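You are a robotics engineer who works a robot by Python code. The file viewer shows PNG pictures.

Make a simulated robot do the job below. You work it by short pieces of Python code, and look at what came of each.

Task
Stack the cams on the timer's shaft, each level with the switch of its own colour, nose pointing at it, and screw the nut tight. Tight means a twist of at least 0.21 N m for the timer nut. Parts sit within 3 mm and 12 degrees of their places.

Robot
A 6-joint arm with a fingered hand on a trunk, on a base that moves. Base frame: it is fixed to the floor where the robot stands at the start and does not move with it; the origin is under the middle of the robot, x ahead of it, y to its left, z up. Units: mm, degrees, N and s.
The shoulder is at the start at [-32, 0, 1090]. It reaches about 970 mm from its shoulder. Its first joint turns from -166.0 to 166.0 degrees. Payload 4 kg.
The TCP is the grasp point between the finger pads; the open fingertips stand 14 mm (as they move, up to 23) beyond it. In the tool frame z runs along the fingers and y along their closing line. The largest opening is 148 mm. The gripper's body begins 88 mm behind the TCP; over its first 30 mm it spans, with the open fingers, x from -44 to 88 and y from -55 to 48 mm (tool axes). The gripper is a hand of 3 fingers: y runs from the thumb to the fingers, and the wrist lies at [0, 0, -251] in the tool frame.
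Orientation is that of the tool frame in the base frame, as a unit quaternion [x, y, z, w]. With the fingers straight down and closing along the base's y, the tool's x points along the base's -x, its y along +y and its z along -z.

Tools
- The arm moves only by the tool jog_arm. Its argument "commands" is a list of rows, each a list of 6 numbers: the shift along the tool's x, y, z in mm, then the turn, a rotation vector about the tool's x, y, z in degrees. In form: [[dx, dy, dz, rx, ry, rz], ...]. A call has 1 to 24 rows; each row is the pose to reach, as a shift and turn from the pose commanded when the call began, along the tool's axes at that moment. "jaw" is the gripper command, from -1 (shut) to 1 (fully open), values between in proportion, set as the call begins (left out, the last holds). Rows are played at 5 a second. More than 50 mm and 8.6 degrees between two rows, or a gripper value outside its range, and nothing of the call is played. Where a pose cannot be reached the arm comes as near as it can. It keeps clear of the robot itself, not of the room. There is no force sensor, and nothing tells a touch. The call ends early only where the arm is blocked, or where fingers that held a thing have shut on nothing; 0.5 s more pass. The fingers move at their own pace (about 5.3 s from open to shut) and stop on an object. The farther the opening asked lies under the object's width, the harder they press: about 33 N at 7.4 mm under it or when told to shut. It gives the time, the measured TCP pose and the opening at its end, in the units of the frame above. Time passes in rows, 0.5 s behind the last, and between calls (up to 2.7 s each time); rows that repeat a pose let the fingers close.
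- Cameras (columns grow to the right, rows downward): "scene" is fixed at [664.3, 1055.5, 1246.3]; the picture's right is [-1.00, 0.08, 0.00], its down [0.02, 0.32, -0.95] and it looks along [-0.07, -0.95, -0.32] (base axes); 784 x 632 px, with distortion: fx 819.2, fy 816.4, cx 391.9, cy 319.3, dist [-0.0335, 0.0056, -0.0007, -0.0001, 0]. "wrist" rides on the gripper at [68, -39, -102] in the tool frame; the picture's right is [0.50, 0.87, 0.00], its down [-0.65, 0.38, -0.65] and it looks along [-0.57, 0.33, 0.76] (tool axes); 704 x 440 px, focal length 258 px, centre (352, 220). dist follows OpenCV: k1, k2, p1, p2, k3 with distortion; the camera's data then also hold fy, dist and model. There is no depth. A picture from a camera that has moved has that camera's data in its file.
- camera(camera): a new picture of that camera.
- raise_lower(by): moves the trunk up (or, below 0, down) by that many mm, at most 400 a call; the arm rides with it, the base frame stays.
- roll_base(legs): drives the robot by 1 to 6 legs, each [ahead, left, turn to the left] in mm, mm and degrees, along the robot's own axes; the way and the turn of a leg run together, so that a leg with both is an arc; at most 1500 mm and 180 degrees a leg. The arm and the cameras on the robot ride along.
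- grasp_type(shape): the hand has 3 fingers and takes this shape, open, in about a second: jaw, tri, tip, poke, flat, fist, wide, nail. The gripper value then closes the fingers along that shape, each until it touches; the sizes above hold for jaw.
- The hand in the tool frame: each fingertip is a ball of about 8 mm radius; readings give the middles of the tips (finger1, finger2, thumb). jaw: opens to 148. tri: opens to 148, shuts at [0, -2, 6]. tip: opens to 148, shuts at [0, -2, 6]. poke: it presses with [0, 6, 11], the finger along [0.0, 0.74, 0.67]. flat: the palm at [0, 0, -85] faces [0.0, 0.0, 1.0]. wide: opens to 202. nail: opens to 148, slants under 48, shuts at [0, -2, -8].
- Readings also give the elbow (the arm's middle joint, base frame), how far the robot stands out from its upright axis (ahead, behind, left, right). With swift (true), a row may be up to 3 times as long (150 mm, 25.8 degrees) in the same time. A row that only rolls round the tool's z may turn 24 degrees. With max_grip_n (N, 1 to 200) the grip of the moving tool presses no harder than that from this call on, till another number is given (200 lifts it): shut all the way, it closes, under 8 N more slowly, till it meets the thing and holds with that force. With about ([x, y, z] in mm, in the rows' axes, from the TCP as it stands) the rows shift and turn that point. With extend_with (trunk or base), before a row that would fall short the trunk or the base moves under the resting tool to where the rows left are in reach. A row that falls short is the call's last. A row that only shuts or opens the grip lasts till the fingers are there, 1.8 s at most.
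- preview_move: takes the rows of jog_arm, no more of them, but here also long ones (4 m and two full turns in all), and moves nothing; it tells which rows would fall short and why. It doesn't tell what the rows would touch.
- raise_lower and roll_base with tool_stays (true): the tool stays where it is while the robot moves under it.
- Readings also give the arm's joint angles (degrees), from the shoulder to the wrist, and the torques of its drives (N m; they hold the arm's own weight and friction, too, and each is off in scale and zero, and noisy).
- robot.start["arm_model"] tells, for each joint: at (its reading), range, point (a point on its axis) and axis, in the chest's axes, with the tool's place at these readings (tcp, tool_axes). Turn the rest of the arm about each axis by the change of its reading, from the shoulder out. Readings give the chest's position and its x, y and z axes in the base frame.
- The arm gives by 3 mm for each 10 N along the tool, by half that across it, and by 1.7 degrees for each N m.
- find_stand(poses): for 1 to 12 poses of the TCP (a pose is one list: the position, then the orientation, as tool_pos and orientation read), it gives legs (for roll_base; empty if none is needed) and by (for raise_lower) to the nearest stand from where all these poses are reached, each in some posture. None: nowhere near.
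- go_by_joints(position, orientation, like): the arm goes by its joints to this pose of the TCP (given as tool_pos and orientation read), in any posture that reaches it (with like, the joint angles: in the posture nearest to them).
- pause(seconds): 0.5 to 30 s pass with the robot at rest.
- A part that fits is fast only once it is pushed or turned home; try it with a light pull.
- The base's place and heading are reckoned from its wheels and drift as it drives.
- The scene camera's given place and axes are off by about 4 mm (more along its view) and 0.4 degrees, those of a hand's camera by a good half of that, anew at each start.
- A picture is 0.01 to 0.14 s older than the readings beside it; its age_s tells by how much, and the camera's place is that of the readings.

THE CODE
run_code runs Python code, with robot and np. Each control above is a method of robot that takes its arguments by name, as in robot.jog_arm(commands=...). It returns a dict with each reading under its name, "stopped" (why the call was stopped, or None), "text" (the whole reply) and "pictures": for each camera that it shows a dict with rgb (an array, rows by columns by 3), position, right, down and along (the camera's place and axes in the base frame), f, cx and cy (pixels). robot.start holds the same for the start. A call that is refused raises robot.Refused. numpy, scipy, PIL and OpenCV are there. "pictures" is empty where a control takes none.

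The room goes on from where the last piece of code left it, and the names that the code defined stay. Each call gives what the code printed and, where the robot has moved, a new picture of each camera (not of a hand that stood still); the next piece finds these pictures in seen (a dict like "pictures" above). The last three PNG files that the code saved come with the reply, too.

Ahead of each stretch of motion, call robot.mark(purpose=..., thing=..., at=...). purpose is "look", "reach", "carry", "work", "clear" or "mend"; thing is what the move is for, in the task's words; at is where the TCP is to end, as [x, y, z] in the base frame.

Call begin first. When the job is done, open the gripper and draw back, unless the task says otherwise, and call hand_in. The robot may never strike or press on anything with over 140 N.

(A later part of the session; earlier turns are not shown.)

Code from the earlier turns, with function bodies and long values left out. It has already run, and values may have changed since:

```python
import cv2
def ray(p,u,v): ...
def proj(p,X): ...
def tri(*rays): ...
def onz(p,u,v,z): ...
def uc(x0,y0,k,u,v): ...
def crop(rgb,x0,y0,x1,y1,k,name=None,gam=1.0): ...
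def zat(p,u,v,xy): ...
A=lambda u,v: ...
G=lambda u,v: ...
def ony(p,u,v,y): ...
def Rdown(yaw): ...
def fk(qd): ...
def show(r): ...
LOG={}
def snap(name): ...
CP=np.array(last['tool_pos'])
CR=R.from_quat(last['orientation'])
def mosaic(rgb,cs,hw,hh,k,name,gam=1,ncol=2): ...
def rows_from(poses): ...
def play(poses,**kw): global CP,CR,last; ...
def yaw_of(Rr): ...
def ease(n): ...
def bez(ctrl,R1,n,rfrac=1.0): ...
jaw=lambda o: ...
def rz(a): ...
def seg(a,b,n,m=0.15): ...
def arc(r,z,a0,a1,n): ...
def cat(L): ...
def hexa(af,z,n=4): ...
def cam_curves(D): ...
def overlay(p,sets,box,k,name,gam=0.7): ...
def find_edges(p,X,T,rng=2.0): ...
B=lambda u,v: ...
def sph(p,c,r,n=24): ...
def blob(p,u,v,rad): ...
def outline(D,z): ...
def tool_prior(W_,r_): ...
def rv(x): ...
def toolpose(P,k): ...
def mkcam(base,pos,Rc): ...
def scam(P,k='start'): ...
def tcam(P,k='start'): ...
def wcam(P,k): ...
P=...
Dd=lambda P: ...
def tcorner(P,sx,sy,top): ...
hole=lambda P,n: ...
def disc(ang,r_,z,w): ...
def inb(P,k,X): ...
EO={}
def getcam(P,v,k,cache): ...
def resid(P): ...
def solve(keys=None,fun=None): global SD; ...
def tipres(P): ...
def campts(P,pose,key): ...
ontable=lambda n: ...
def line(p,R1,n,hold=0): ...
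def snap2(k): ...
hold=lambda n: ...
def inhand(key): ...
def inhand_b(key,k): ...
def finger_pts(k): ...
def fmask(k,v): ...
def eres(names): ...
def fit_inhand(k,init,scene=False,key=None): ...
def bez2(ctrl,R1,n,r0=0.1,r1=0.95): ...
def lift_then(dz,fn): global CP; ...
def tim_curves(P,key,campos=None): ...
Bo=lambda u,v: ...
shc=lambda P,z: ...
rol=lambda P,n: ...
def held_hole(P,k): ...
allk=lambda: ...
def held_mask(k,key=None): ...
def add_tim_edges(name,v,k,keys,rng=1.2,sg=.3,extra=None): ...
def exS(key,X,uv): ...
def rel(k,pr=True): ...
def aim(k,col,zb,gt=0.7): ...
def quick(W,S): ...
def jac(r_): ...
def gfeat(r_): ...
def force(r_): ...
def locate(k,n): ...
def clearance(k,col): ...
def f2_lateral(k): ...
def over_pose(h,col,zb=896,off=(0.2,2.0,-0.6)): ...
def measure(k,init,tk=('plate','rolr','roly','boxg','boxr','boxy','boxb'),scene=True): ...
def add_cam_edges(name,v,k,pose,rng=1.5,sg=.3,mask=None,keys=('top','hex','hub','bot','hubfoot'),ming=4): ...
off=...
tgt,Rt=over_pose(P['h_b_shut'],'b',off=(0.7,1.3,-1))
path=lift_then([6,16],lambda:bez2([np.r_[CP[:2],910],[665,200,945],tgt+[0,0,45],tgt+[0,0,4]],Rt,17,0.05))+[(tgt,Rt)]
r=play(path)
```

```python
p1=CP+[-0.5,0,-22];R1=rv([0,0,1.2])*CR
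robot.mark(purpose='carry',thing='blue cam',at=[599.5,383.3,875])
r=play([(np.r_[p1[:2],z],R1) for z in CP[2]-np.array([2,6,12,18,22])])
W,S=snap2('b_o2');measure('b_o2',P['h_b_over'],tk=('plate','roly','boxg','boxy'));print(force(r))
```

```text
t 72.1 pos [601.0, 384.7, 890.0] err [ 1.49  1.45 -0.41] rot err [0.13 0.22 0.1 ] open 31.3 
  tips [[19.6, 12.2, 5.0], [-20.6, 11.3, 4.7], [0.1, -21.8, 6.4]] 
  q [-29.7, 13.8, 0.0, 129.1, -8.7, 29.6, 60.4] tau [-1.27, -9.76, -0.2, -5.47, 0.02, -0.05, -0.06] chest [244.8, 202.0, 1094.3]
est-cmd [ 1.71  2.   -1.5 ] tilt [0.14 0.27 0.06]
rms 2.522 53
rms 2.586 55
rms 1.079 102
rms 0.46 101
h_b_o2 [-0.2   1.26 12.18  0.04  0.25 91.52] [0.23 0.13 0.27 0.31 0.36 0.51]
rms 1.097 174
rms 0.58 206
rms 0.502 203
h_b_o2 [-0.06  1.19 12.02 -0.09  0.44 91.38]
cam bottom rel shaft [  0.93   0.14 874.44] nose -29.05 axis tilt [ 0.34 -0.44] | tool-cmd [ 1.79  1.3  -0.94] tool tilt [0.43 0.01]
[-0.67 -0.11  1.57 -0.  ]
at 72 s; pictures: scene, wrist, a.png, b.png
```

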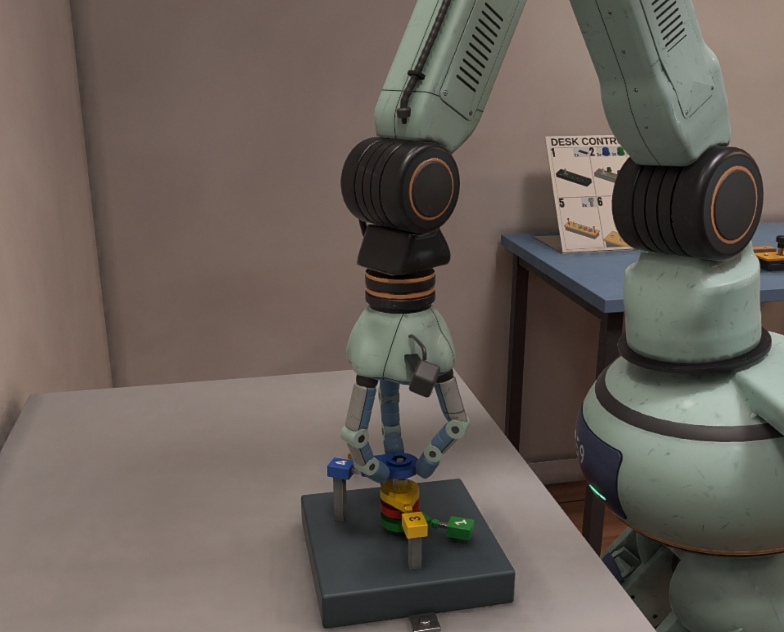

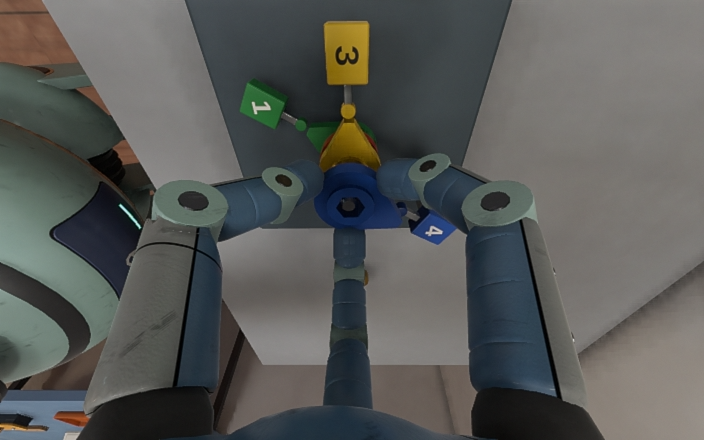

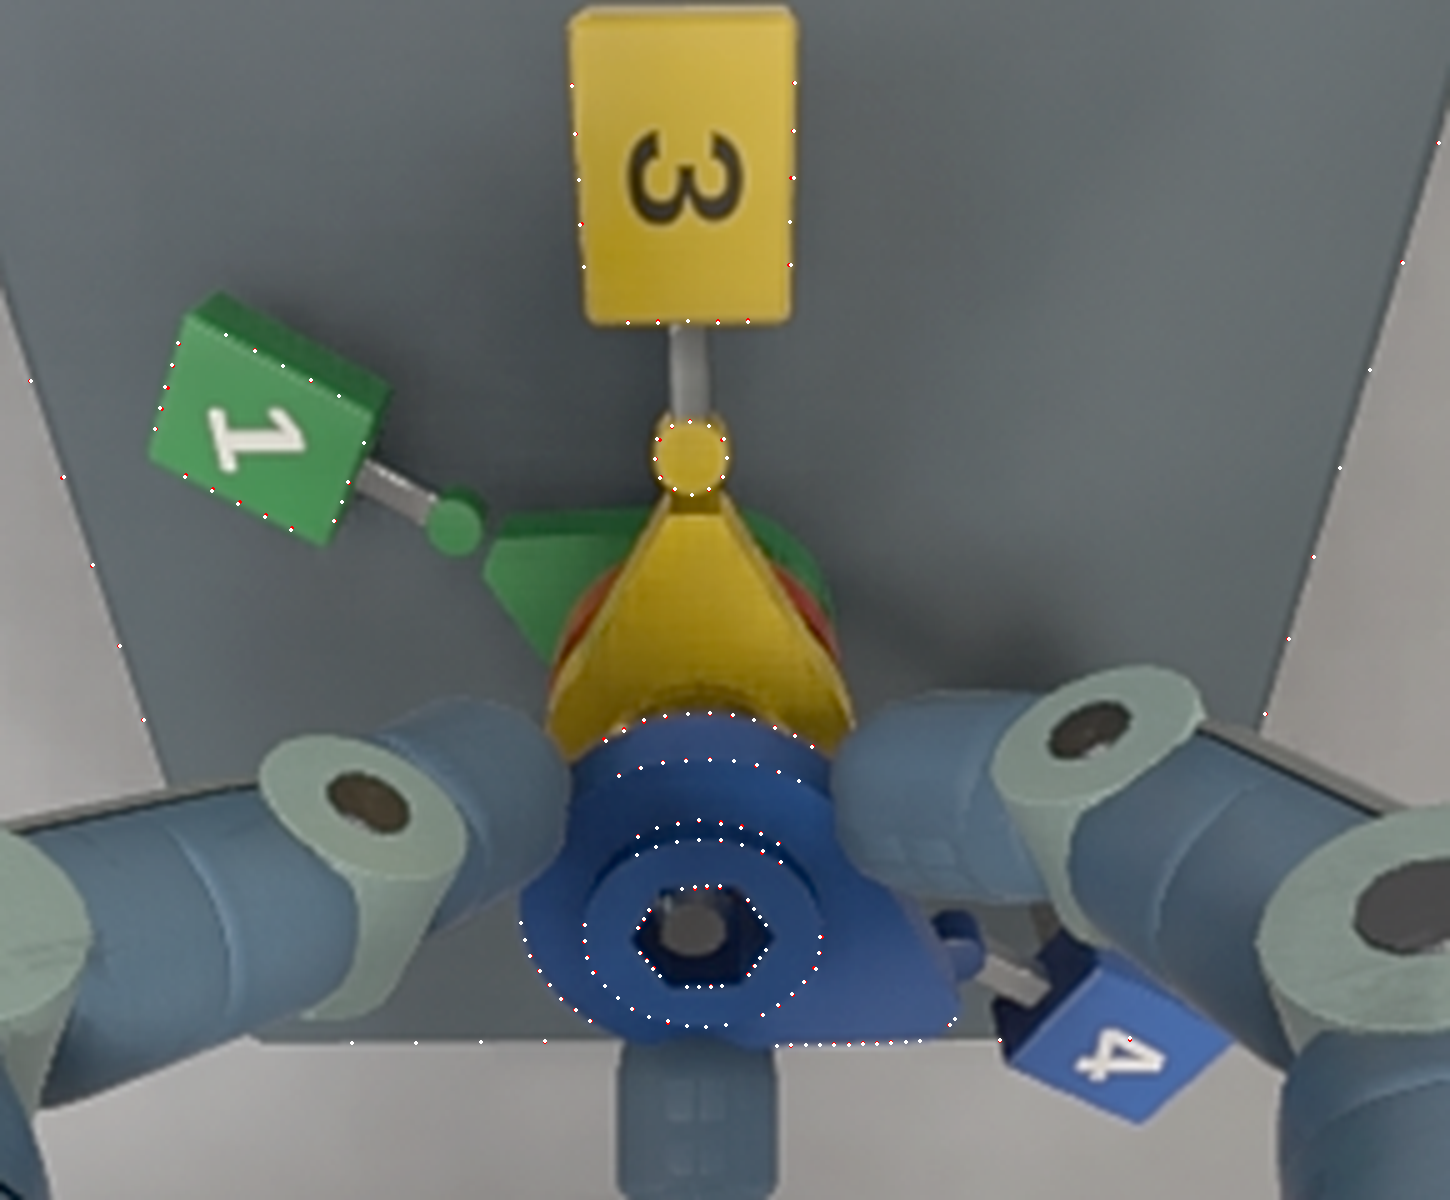

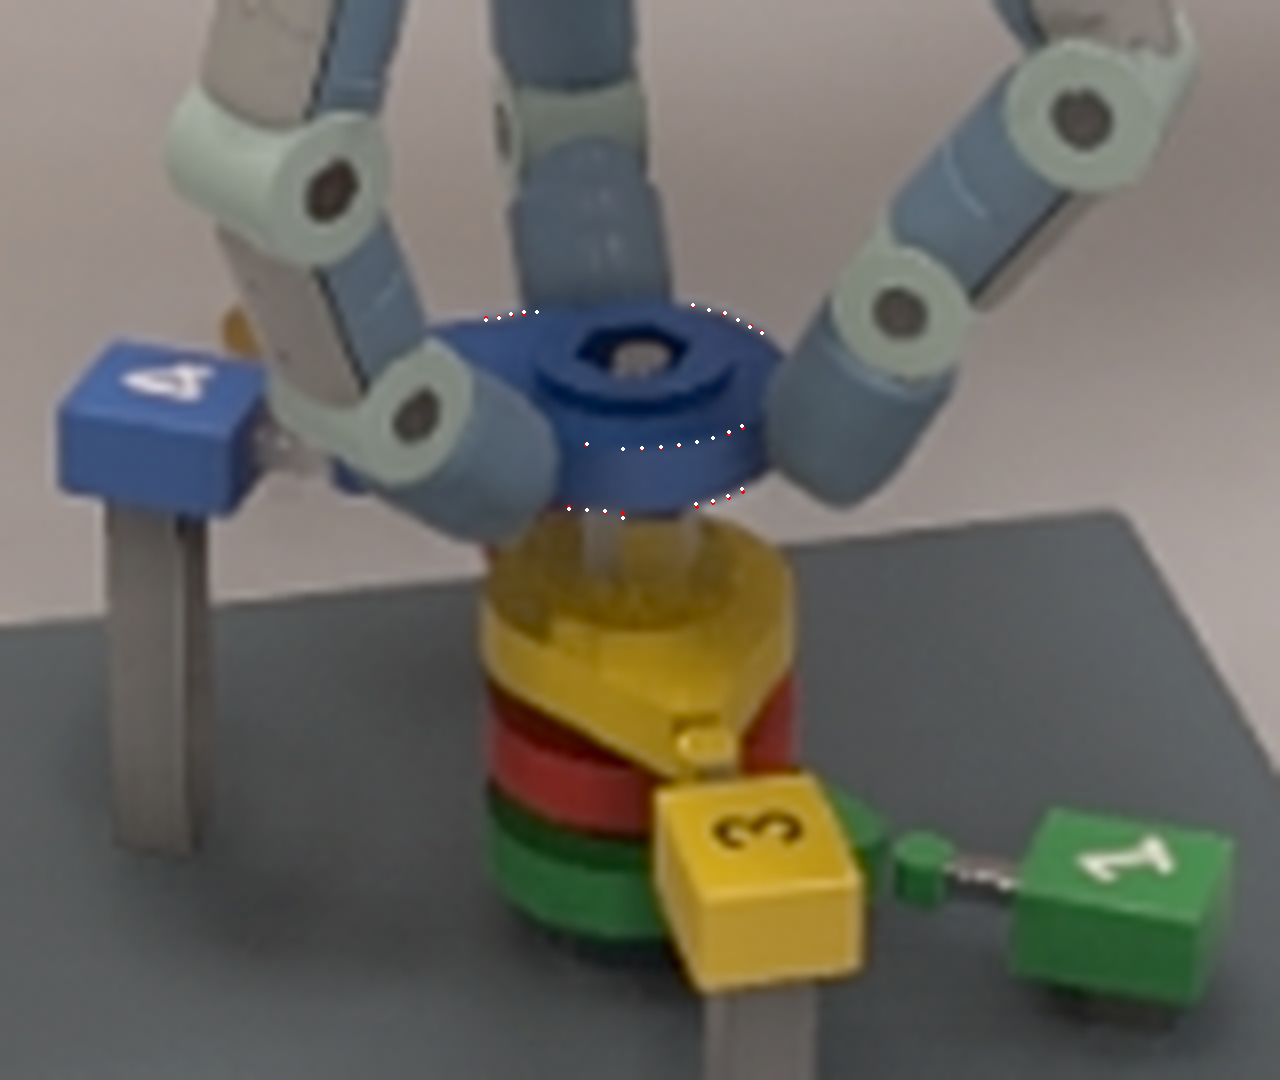

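```python
p1=CP+[-0.5,0,-15.5];R1=rv([0,0,-.6])*CR
r=play([(np.r_[p1[:2],z],R1) for z in CP[2]-np.array([1,3,5,7.5,10,12.5,14.5,15.5])])
W,S=snap2('b_o3');quick(W,S);print(force(r),CP)
```

```text
t 73.9 pos [599.3, 384.4, 876.5] err [0.29 1.15 1.59] rot err [0.03 0.16 0.13] open 31.5 
  tips [[19.8, 13.8, 4.4], [-20.6, 11.3, 4.7], [0.2, -22.0, 5.1]] 
  q [-29.6, 15.6, 0.0, 129.7, -9.5, 27.2, 61.8] tau [-1.32, -8.76, -0.08, -3.55, 0.06, 0.07, -0.05] chest [244.7, 201.9, 1094.4]
est-cmd [0.86 1.13 0.61] tilt [0.11 0.18 0.11]
[-1.45 -0.13 -2.32 -0.01] [599.01 383.25 874.91]
at 74 s; pictures: scene, wrist, a.png, b.png
```

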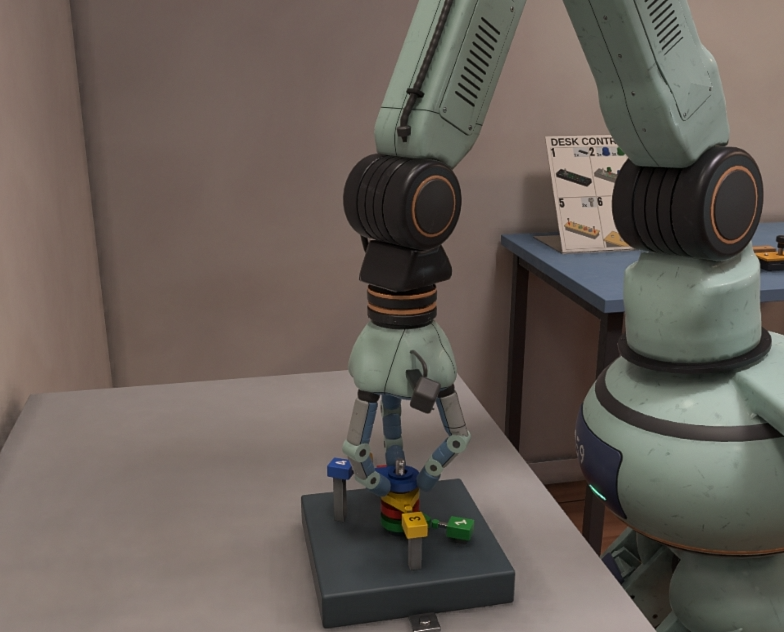

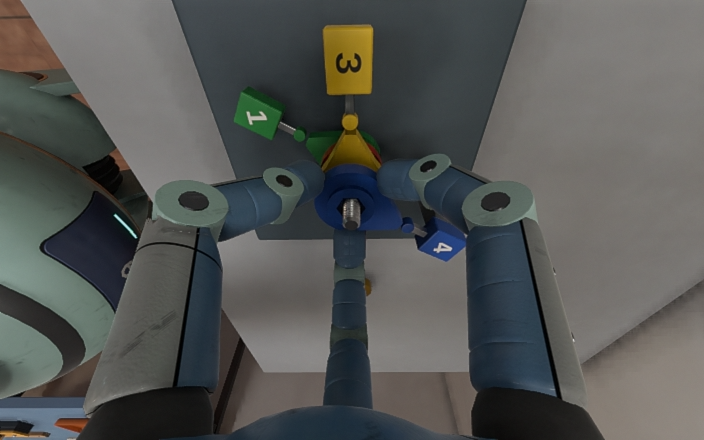

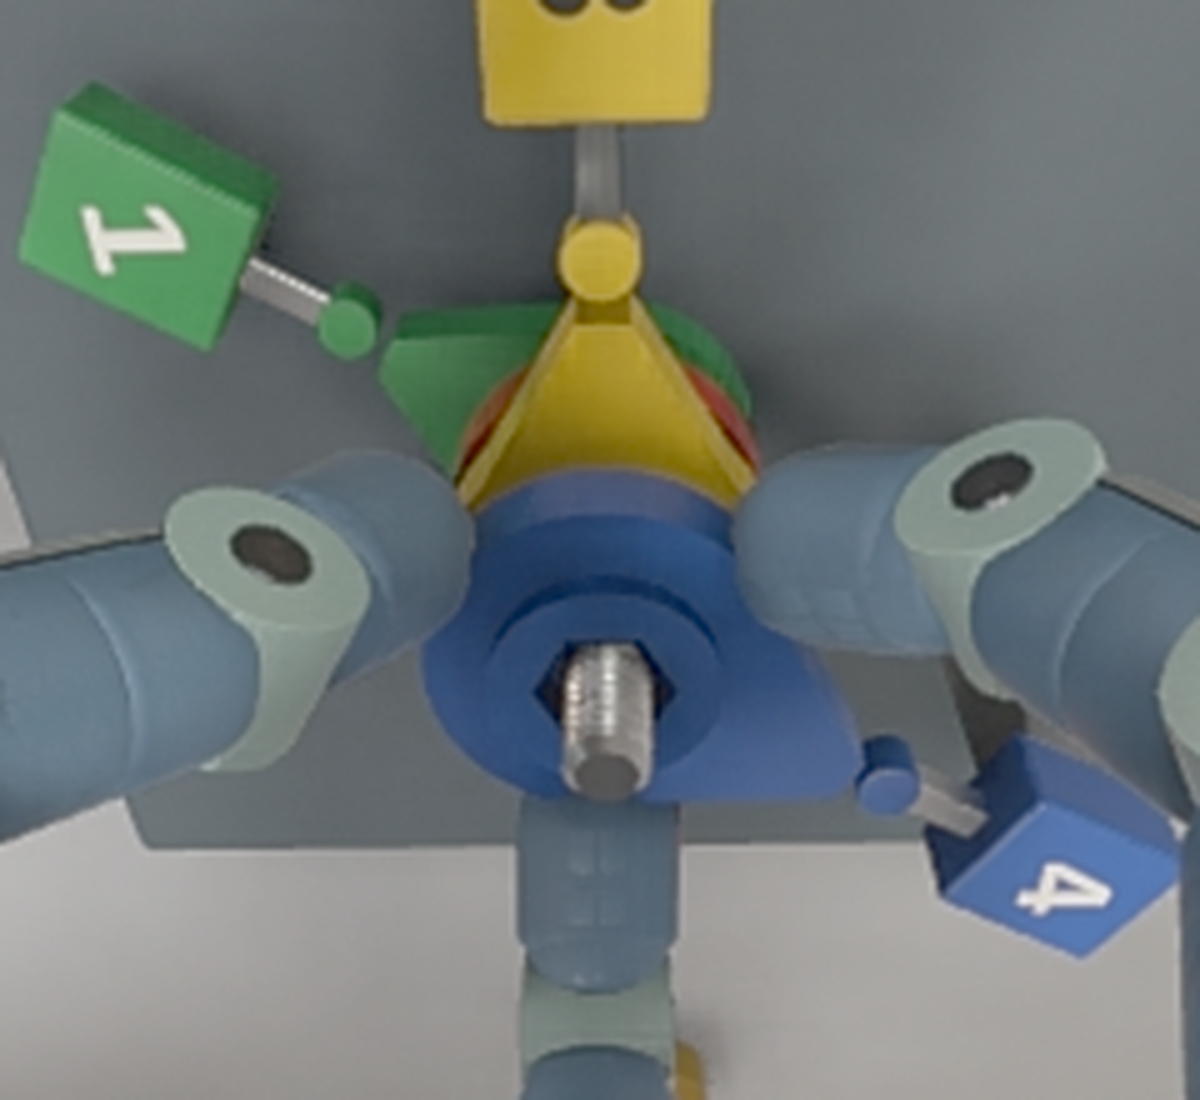

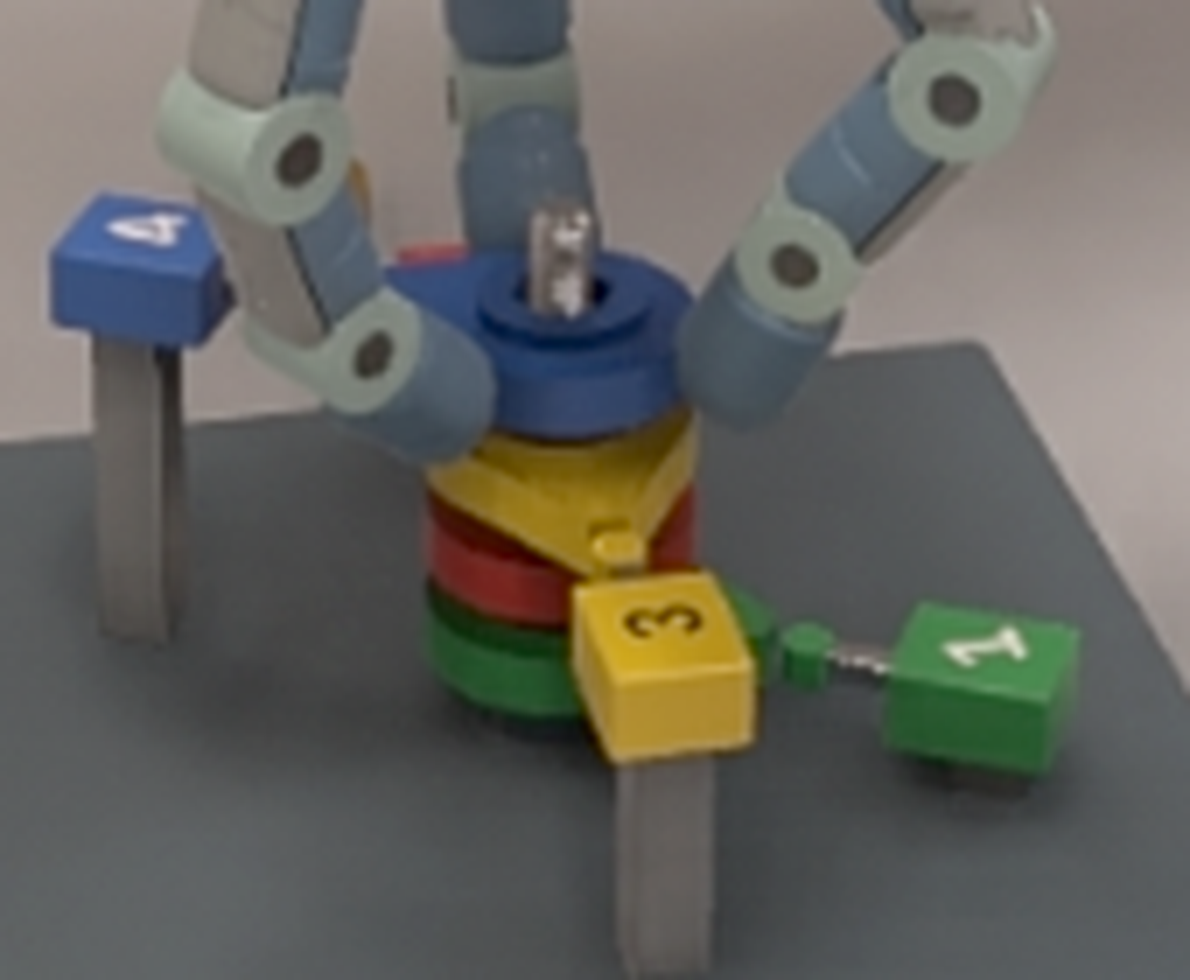

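```python
robot.mark(purpose='clear',thing='blue cam',at=CP.round(1).tolist())
r=play(hold(2),jaw=jaw(47))
if r['opening']>43:
    tgt=np.r_[P['nut'][:2]-[.5,1.3],828]
    robot.mark(purpose='reach',thing='timer nut',at=tgt.round(1).tolist())
    path=lift_then([6,16,30],lambda:bez2([CP+[0,0,40],[620,260,930],tgt+[0,0,80],tgt],Rdown(-5),15,0.0,1.0))
    r=play(path)
    W,S=snap2('n_hover');crop(S['rgb'],320,400,490,570,7,'b.png',0.7);crop(W['rgb'],295,110,405,220,9,'a.png',.7)
    crop(LOG['g_o5']['W']['rgb'],10,145,110,220,10,'c.png',.6)
```

```text
t 75.0 pos [600.1, 385.3, 874.2] err [ 1.09  2.05 -0.71] rot err [0.07 0.32 0.13] open 47.4 
  tips [[27.5, 15.8, 6.1], [-26.9, 16.1, 6.6], [0.1, -31.6, 6.5]] 
  q [-29.6, 15.8, 0.0, 129.7, -9.5, 27.0, 61.8] tau [-0.73, -10.2, 0.06, -5.42, 0.04, -0.08, -0.07] chest [244.8, 202.0, 1094.3]
t 79.1 pos [630.3, 196.4, 828.9] err [0.38 1.88 0.9 ] rot err [ 0.12  0.22 -0.04] open 47.4 
  tips [[27.5, 15.8, 6.1], [-26.9, 16.1, 6.6], [0.1, -31.6, 6.5]] 
  q [1.3, 20.3, 0.0, 133.1, 1.1, 17.5, -86.9] tau [0.25, -10.37, 0.05, -3.85, -0.03, -0.17, -0.04] chest [244.7, 202.0, 1094.3]
est-cmd [0.45 1.64 0.05] tilt [ 0.11  0.22 -0.08]
at 79 s; pictures: scene, wrist, b.png, a.png, c.png
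```

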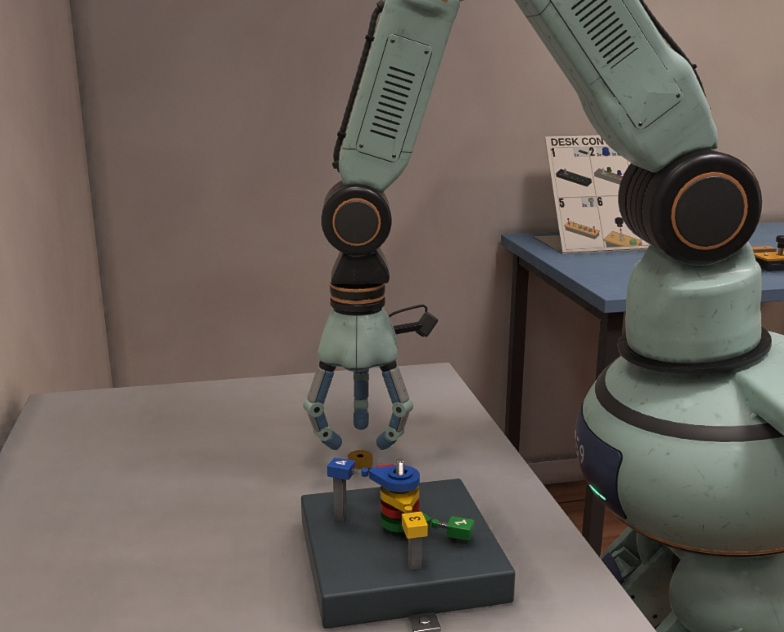

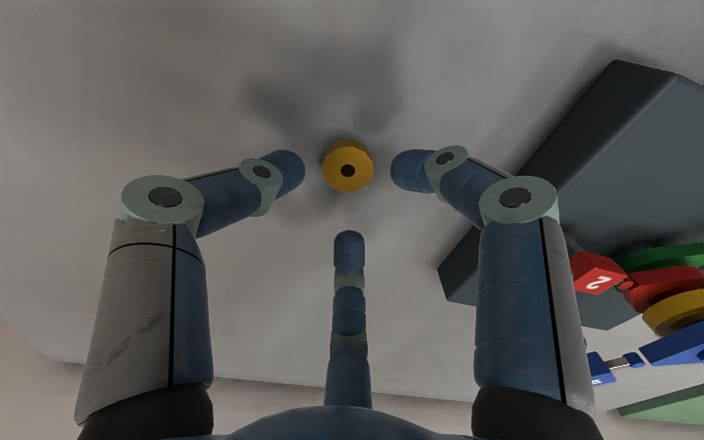

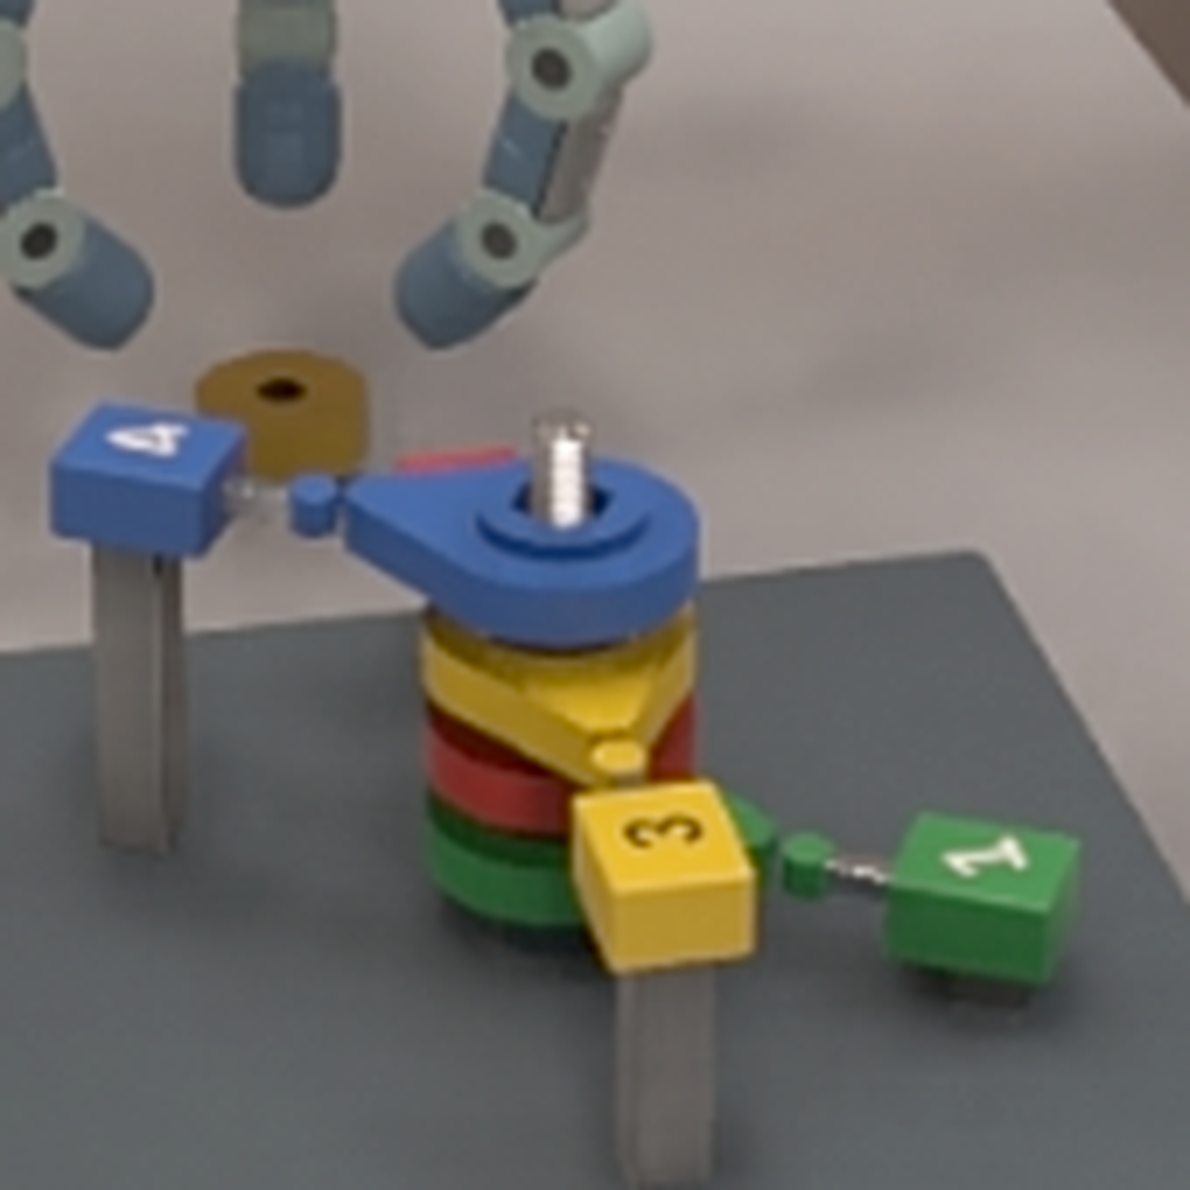

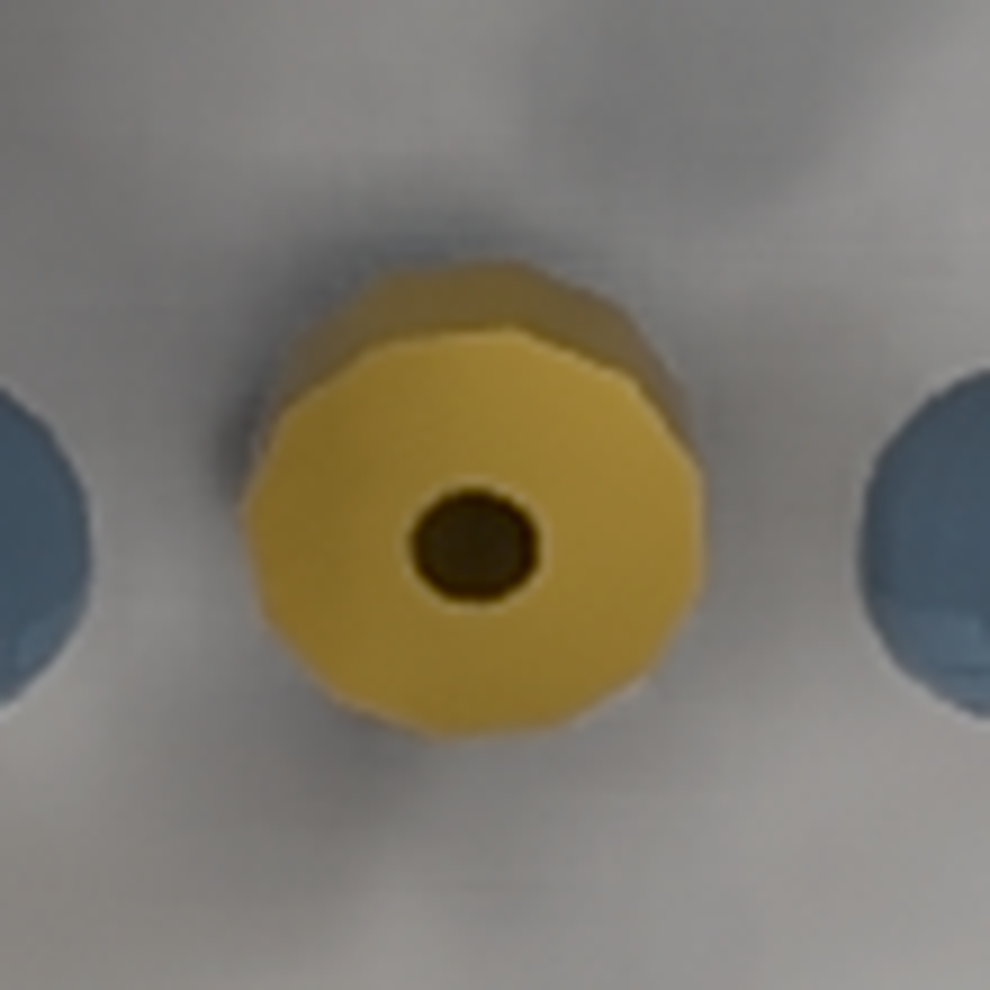

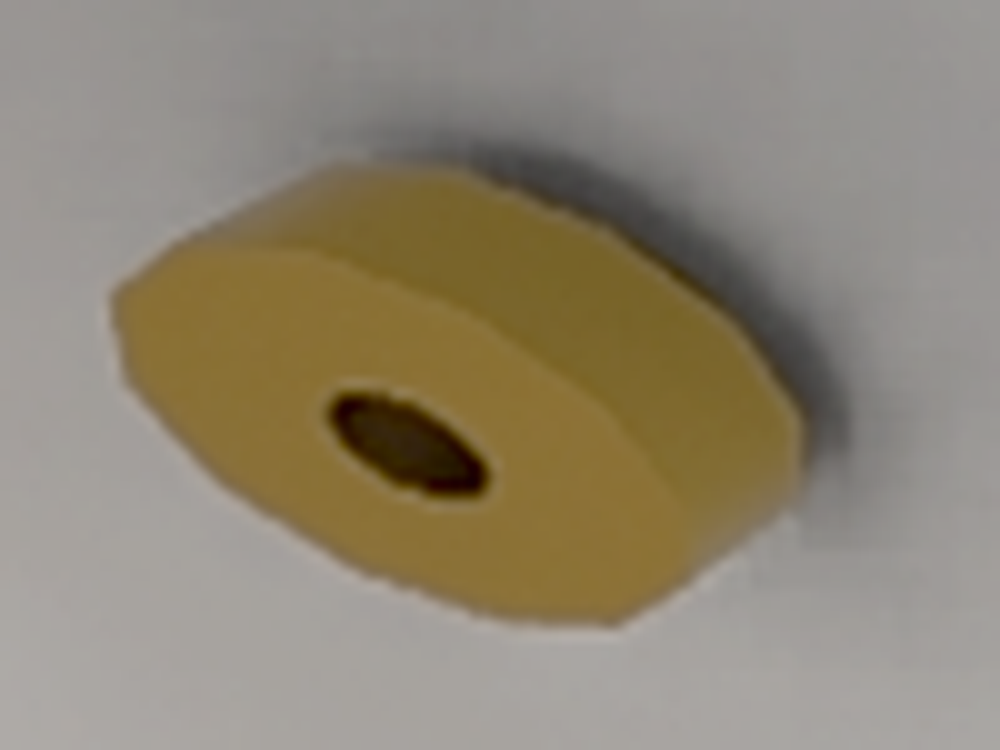

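```python
def poly12(Rr,z,n=4):
    V=[[Rr*np.cos(np.radians(15+30*i)),Rr*np.sin(np.radians(15+30*i)),z] for i in range(13)];return cat([seg(V[i],V[i+1],n,.2) for i in range(12)])
P['ND']=np.array([14.6,12,4.1])
def nutpts(P,pose,key):
    Rr,h,rh=P['ND'];X,T=dict(top=lambda:poly12(Rr,0),bot=lambda:poly12(Rr,-h),hole=lambda:arc(rh,0,0,340,18))[key]();o,M=pose(P);return o+X@M.T,T@M.T
def add_nut_edges(name,v,k,pose,rng=1.5,sg=.3,mask=None,keys=('top','bot','hole')):
    c=dict(S=scam,W=wcam,T=tcam)[v](P,k);o,M=pose(P);sets=[]
    for key in ('top','bot','hole'): EO.pop(name+key,None)
    for key in keys:
        X,T=nutpts(P,pose,key);uv,n,g=find_edges(c,X,T,rng);ok=g>5
        nrm=np.cross(T,M[:,2]);d=c['position']-X;d-=np.outer(d@M[:,2],M[:,2]);face=(nrm*d).sum(1)/np.linalg.norm(d,axis=1)
        if key=='bot': ok&=face>.5
        if key=='top': ok&=(face>.45)|(face<-.05)
        if mask is not None: ok&=mask(key,X,proj(c,X))
        if ok.any(): EO[name+key]=(v,k,lambda P,key=key,ok=ok:nutpts(P,pose,key)[0][ok],uv[ok],n[ok],sg*(1.5 if key=='bot' else 1));sets+=[(proj(c,X[ok]),'red'),(uv[ok],'white')]
    return c,sets
c=wcam(P,'n_hover');ctr=onz(c,*uc(295,110,9,475,545),794.4);vx=onz(c,*uc(295,110,9,510,326),794.4)-ctr
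P['np']=np.r_[ctr,(np.degrees(np.arctan2(vx[1],vx[0]))-15)%30];print(P['np'],np.linalg.norm(vx))
npose=lambda P:(P['np'][:3],rz(P['np'][3]))
for rng in (2,1.5,1.2):
    c,sets=add_nut_edges('nutW','W','n_hover',npose,rng)
    c2,s2=add_nut_edges('nutS','S','start',npose,1.2,keys=('top',),mask=lambda key,X,uv:(uv[:,0]>357)|(uv[:,1]<455))
    c3,s3=add_nut_edges('nutV','W','g_o2',npose,rng,sg=.6)
    solve(['np','ND','T_n_hover'],lambda Q:np.r_[eres(('nutW','nutS','nutV'))(Q),Q['T_n_hover']/[.8,.8,.8,.15,.15,.15]])
print(P['np'],SD['np'],P['ND']);off=toolpose(P,'n_hover')[0]-CP;print(off)
overlay(c,sets,(305,125,395,205),11,'a.png');overlay(c3,s3,(80,115,155,180),13,'b.png')
# stud tip height from the earlier close pictures
for k,uv in [('g_o2',uc(210,20,5,684,919)),('r_o2',uc(210,20,5,690,886)),('b_o2',uc(210,20,5,692,930))]:
    print(k,zat(wcam(P,k),*uv,shc(P,0)[:2]),shc(P,0))
```

```text
[630.04 195.35 794.4    1.15] 14.983466829684467
rms 0.362 179
rms 0.385 180
rms 0.383 181
[630.61 196.05 794.33   0.86] [0.1  0.19 0.16 0.82] [14.94  9.91  4.1 ]
[ 1.01  2.29 -0.18]
g_o2 [601.32 383.93 887.27] [601.33 383.9    0.  ]
r_o2 [601.43 383.98 887.36] [601.33 383.9    0.  ]
b_o2 [601.32 383.9  887.47] [601.33 383.9    0.  ]
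at 79 s; pictures: a.png, b.png
```

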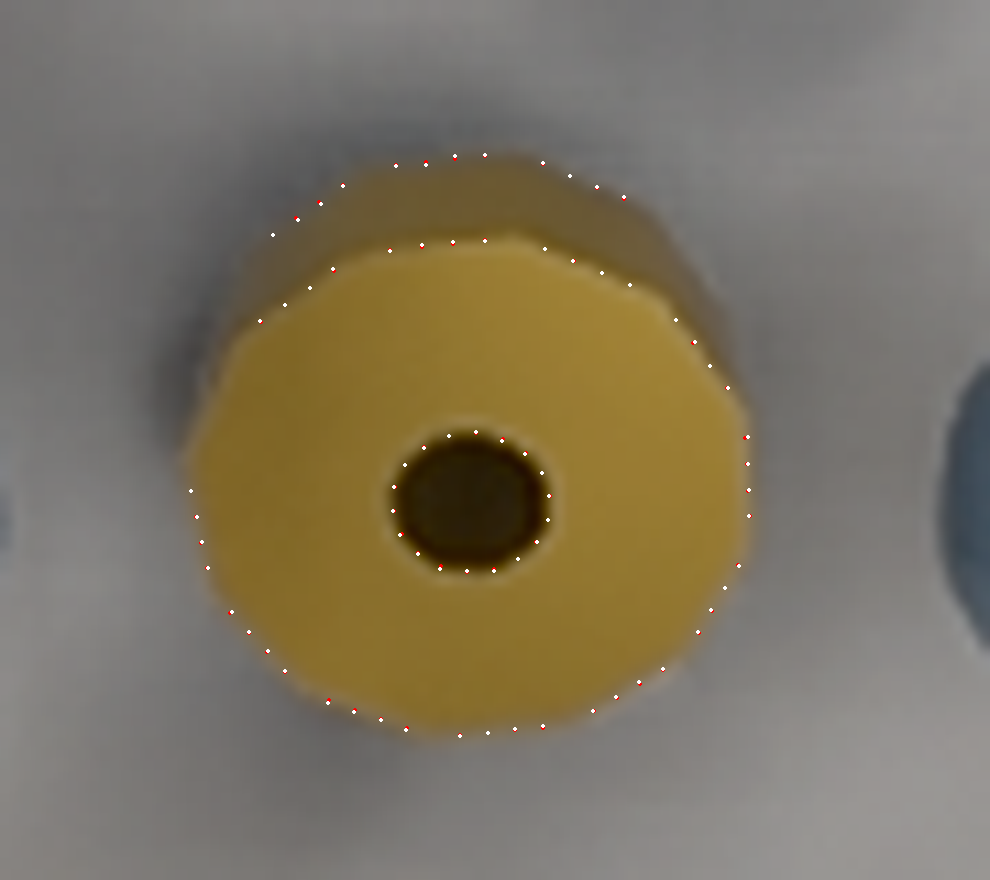

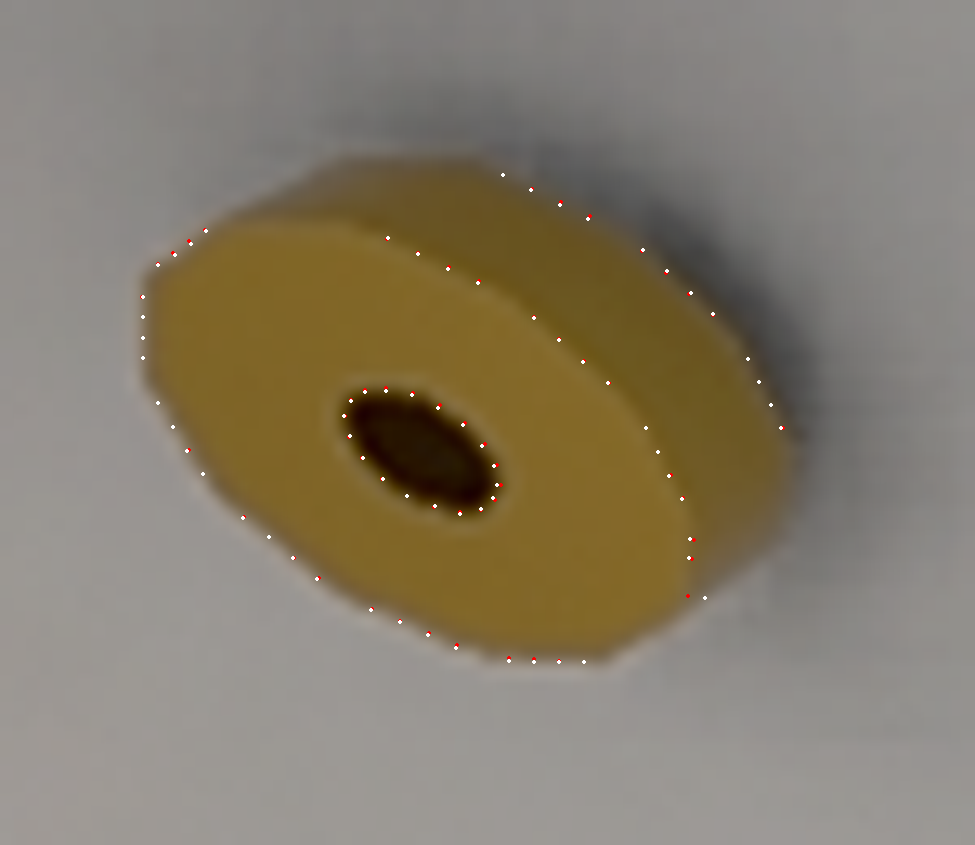

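```python
tgt=np.r_[P['np'][:2]-[0.9,1.9],794.8]
robot.mark(purpose='reach',thing='timer nut',at=tgt.round(1).tolist())
r=play(line(tgt,Rdown(0.9),4),jaw=jaw(39))
r=play(hold(2),jaw=-1,max_grip_n=12)
W,S=snap2('n_shut')
def fit_nut(k,init):
    key='h_'+k;P[key]=np.array(init,float)
    for rng in (4,2.5,1.5,1.2):
        c,sets=add_nut_edges(key+'T','T',k,inhand(key),rng=rng,mask=fmask(k,'T'),keys=('top','hole') if rng>2 else ('top','hole','bot'))
        solve([key],lambda Q:np.r_[eres((key+'T',))(Q),Q[key][3:5]/(1 if rng>2 else 3),(Q[key][5]-init[5])/10])
    print(key,P[key],SD[key]);overlay(c,sets,(295,130,410,250),9,'a.png')
fit_nut('n_shut',[0,0.5,0,0,0,0]);crop(S['rgb'],310,400,420,490,10,'b.png',0.7)
```

```text
t 80.3 pos [630.4, 195.2, 794.5] err [ 0.69  1.05 -0.3 ] rot err [ 0.   -0.11  0.02] open 38.5 
  tips [[24.4, 13.9, 6.7], [-23.8, 13.9, 6.6], [-0.1, -26.6, 6.7]] 
  q [1.5, 25.7, 0.0, 132.9, 1.3, 12.1, -93.3] tau [1.32, -10.42, 0.03, -3.11, -0.04, -0.24, -0.11] chest [244.6, 202.0, 1094.3]
t 81.6 pos [630.4, 195.1, 794.0] err [ 0.69  0.95 -0.8 ] rot err [ 0.   -0.11  0.02] open 25.2 
  tips [[16.3, 9.9, 5.0], [-17.5, 9.9, 5.1], [-0.1, -17.6, 5.6]] 
  q [1.5, 25.8, 0.0, 132.9, 1.3, 12.0, -93.3] tau [0.85, -10.5, 0.01, -3.58, 0.11, -0.14, -0.1] chest [244.8, 202.0, 1094.3]
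est-cmd [ 0.23  0.59 -0.77] tilt [-0.02 -0.07  0.02]
rms 0.538 45
rms 0.335 45
rms 0.36 52
rms 0.369 55
h_n_shut [-0.61  0.97 -0.72  0.4   0.68 -2.1 ] [0.2  0.12 0.29 0.41 0.4  1.05]
at 82 s; pictures: scene, wrist, a.png, b.png
```

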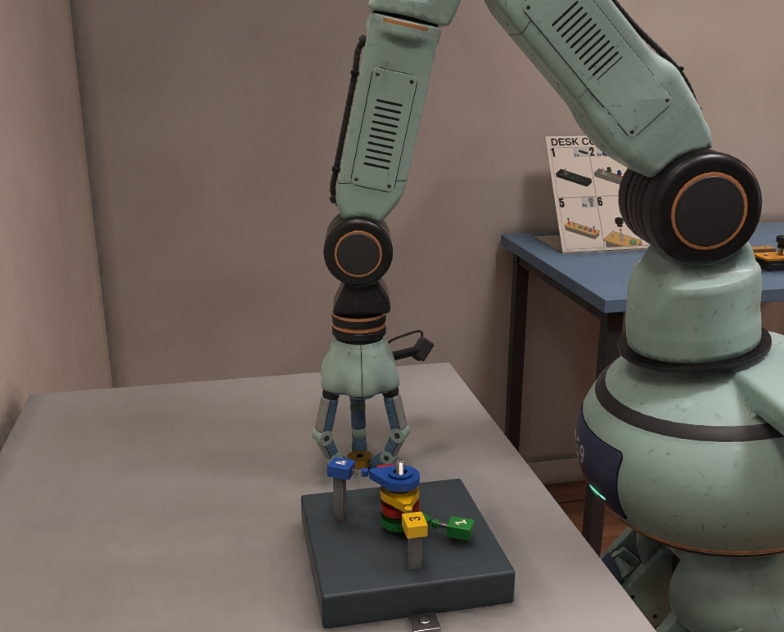

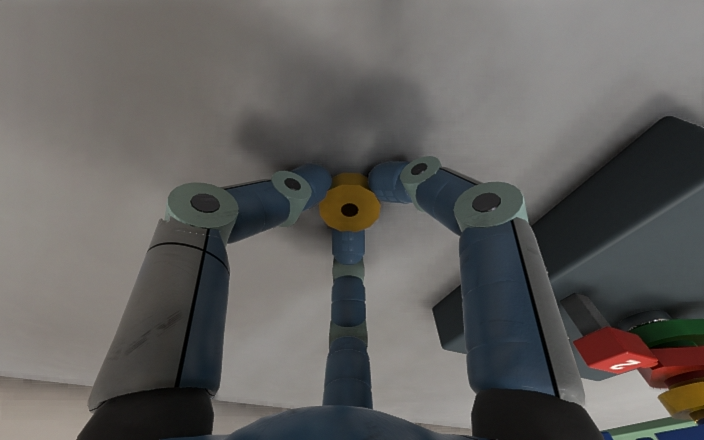

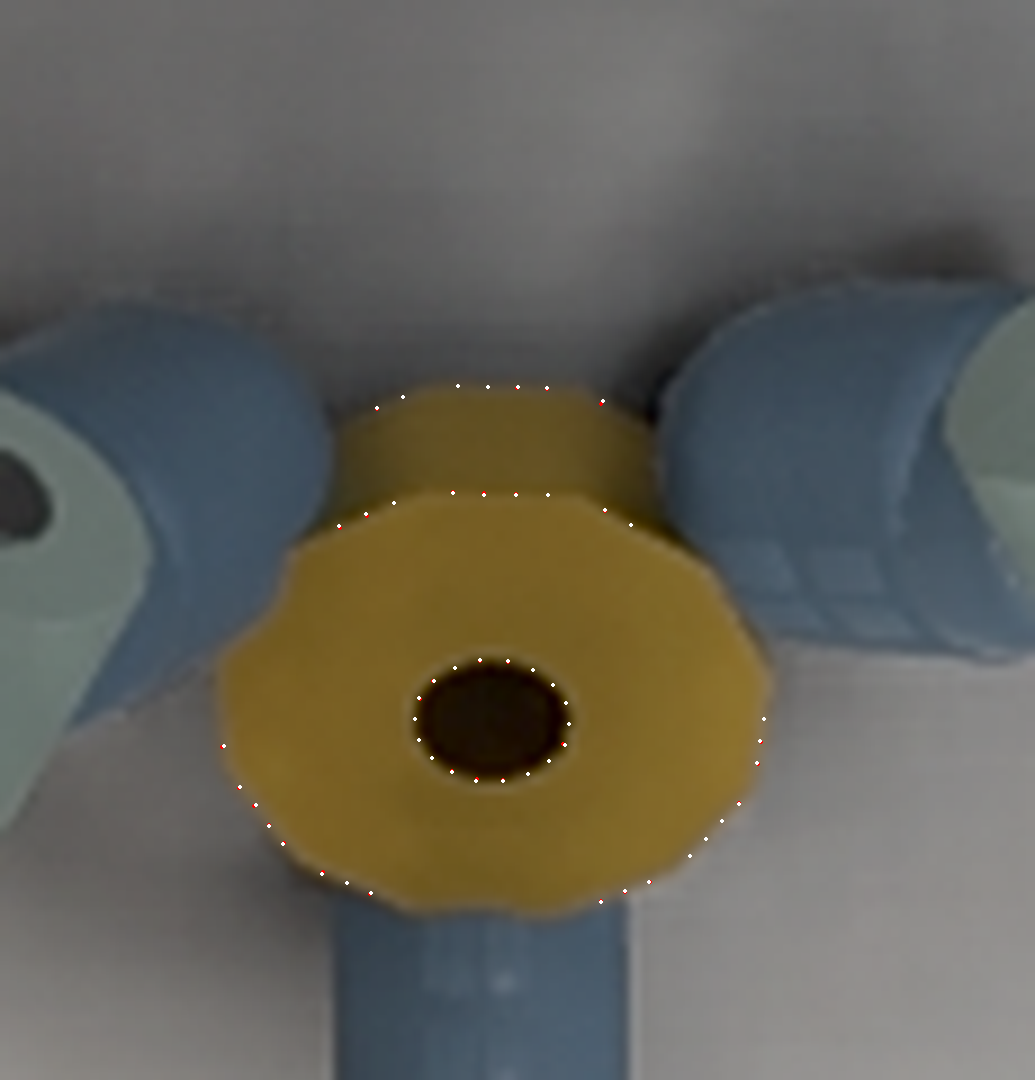

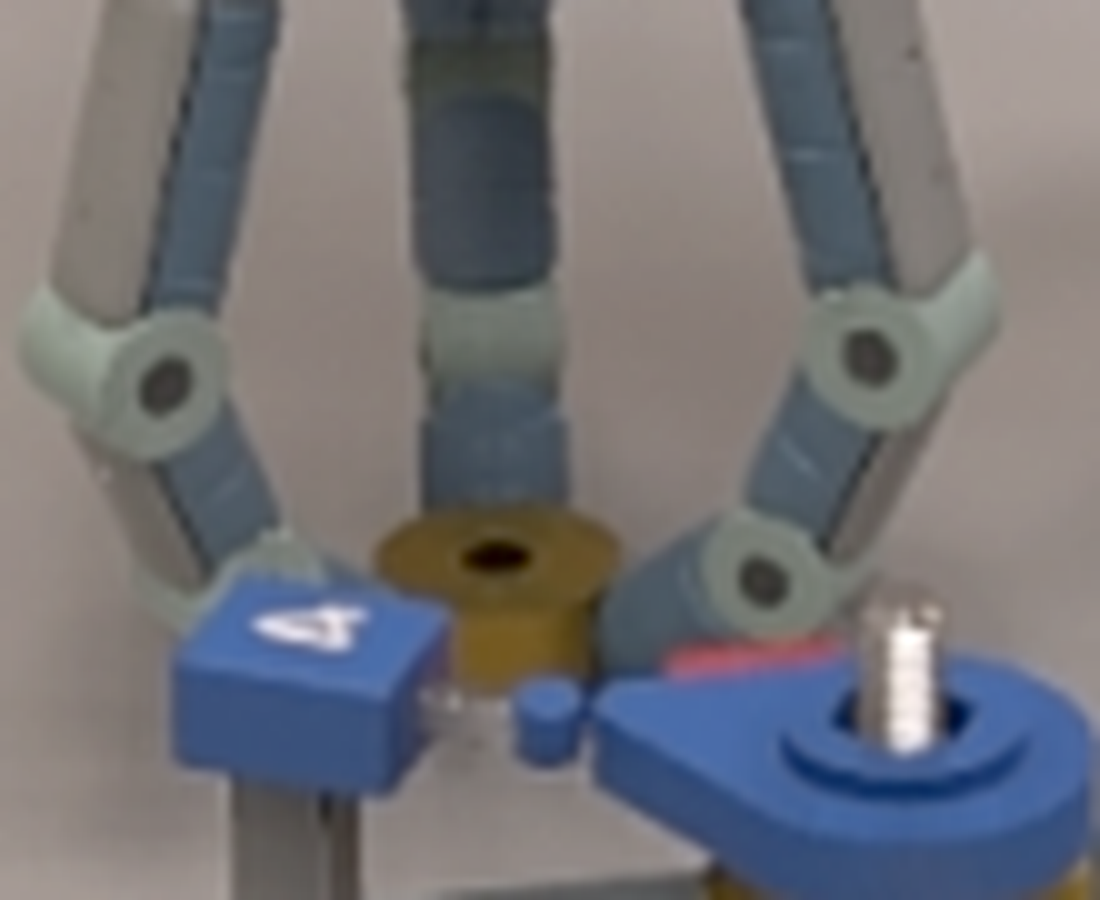

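```python
Rt=Rdown(108);tgt=shc(P,893)-Rt.apply(P['h_n_shut'][:3]+[0,0,16])-[0.9,1.3,-1]
robot.mark(purpose='carry',thing='timer nut',at=tgt.round(1).tolist())
path=lift_then([6,16],lambda:bez2([np.r_[CP[:2],910],[620,260,945],tgt+[0,0,45],tgt+[0,0,4]],Rt,15,0.0,1.0))+[(tgt+[0,0,1],Rt),(tgt,Rt)]
print(robot.preview_move(commands=rows_from(path))['text'])
r=play(path)
W,S=snap2('n_over')
def held_mask(k,key=None):
    def m(c,X):
        if 'h_'+k not in P: return np.ones(len(X),bool)
        o,M=inhand_b('h_'+k,k)(P);Q=np.vstack([poly12(15,0)[0],poly12(15,-10)[0]])@M.T+o
        hull=cv2.convexHull(proj(c,Q).astype(np.float32))
        return np.array([cv2.pointPolygonTest(hull,(float(u),float(v)),True)<-3 for u,v in proj(c,X)])
    return m
def measure_nut(k,init,tk=('plate','boxr','boxb','rolb'),quiet=True):
    import io,contextlib
    key='h_'+k
    with contextlib.redirect_stdout(io.StringIO()) as f:
        fit_nut(k,init);s3=[];c3=scam(P,k)
        for rng in (2.5,1.5,1.2):
            cW,sW=add_tim_edges('timW_'+k,'W',k,list(tk),rng=rng)
            if rng<2: c3,s3=add_nut_edges(key+'S','S',k,inhand_b(key,k),rng=rng,mask=fmask(k,'S'))
            c,sets=add_nut_edges(key+'T','T',k,inhand(key),rng=1.3,mask=fmask(k,'T'))
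            solve([key,'T_'+k],lambda Q:np.r_[eres((key+'T',key+'S','timW_'+k))(Q),Q[key][3:5]/3,Q['T_'+k]/[.8,.8,.8,.15,.15,.15]])
    o,M=inhand_b(key,k)(P);p_,R_=toolpose(P,k);d=o-16*M[:,2]-shc(P,0)
    print(f.getvalue().split('\n')[-2],key,P[key],'\n nut bottom rel shaft',d,'tilt',np.degrees(M[:2,2]),'ang',round(np.degrees(np.arctan2(M[1,0],M[0,0]))%30,1),'| tool-cmd',p_-LOG[k]['cmd'][0],'tool tilt',np.degrees(-R_.apply([0,0,1])[:2]),'\n force',force(LOG[k]['r']))
    overlay(cW,sW+sets,(210,20,500,260),5,'a.png');overlay(c3,s3,(330,400,470,520),9,'b.png')
    return d,M
d,M=measure_nut('n_over',P['h_n_shut'])
```

```text
every row is in reach
fingertips at the last pose, as now bent (base frame): [[597.0, 364.0, 904.0], [587.0, 397.0, 904.0], [619.0, 388.0, 904.0]]
t 85.9 pos [601.8, 384.0, 908.6] err [ 0.27  1.67 -0.68] rot err [-0.12  0.23 -0.18] open 25.2 
  tips [[16.3, 9.9, 5.0], [-17.5, 9.9, 5.1], [-0.1, -17.6, 5.6]] 
  q [-29.8, 11.1, 0.0, 128.4, -8.3, 33.0, -161.1] tau [-0.77, -9.06, 0.03, -6.03, 0.03, -0.25, -0.03] chest [244.8, 202.0, 1094.3]
est-cmd [ 0.43  1.42 -0.39] tilt [-0.12  0.23 -0.21]
rms 0.75 167 h_n_over [-0.78  1.48 -0.3   0.53  0.48 -1.84] 
 nut bottom rel shaft [ -1.11  -0.61 893.34] tilt [0.75 0.47] ang 16.0 | tool-cmd [ 0.54  0.81 -0.25] tool tilt [ 0.39 -0.15] 
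 force [ 0.17  0.09  0.06 -0.04]
at 86 s; pictures: scene, wrist, a.png, b.png
```

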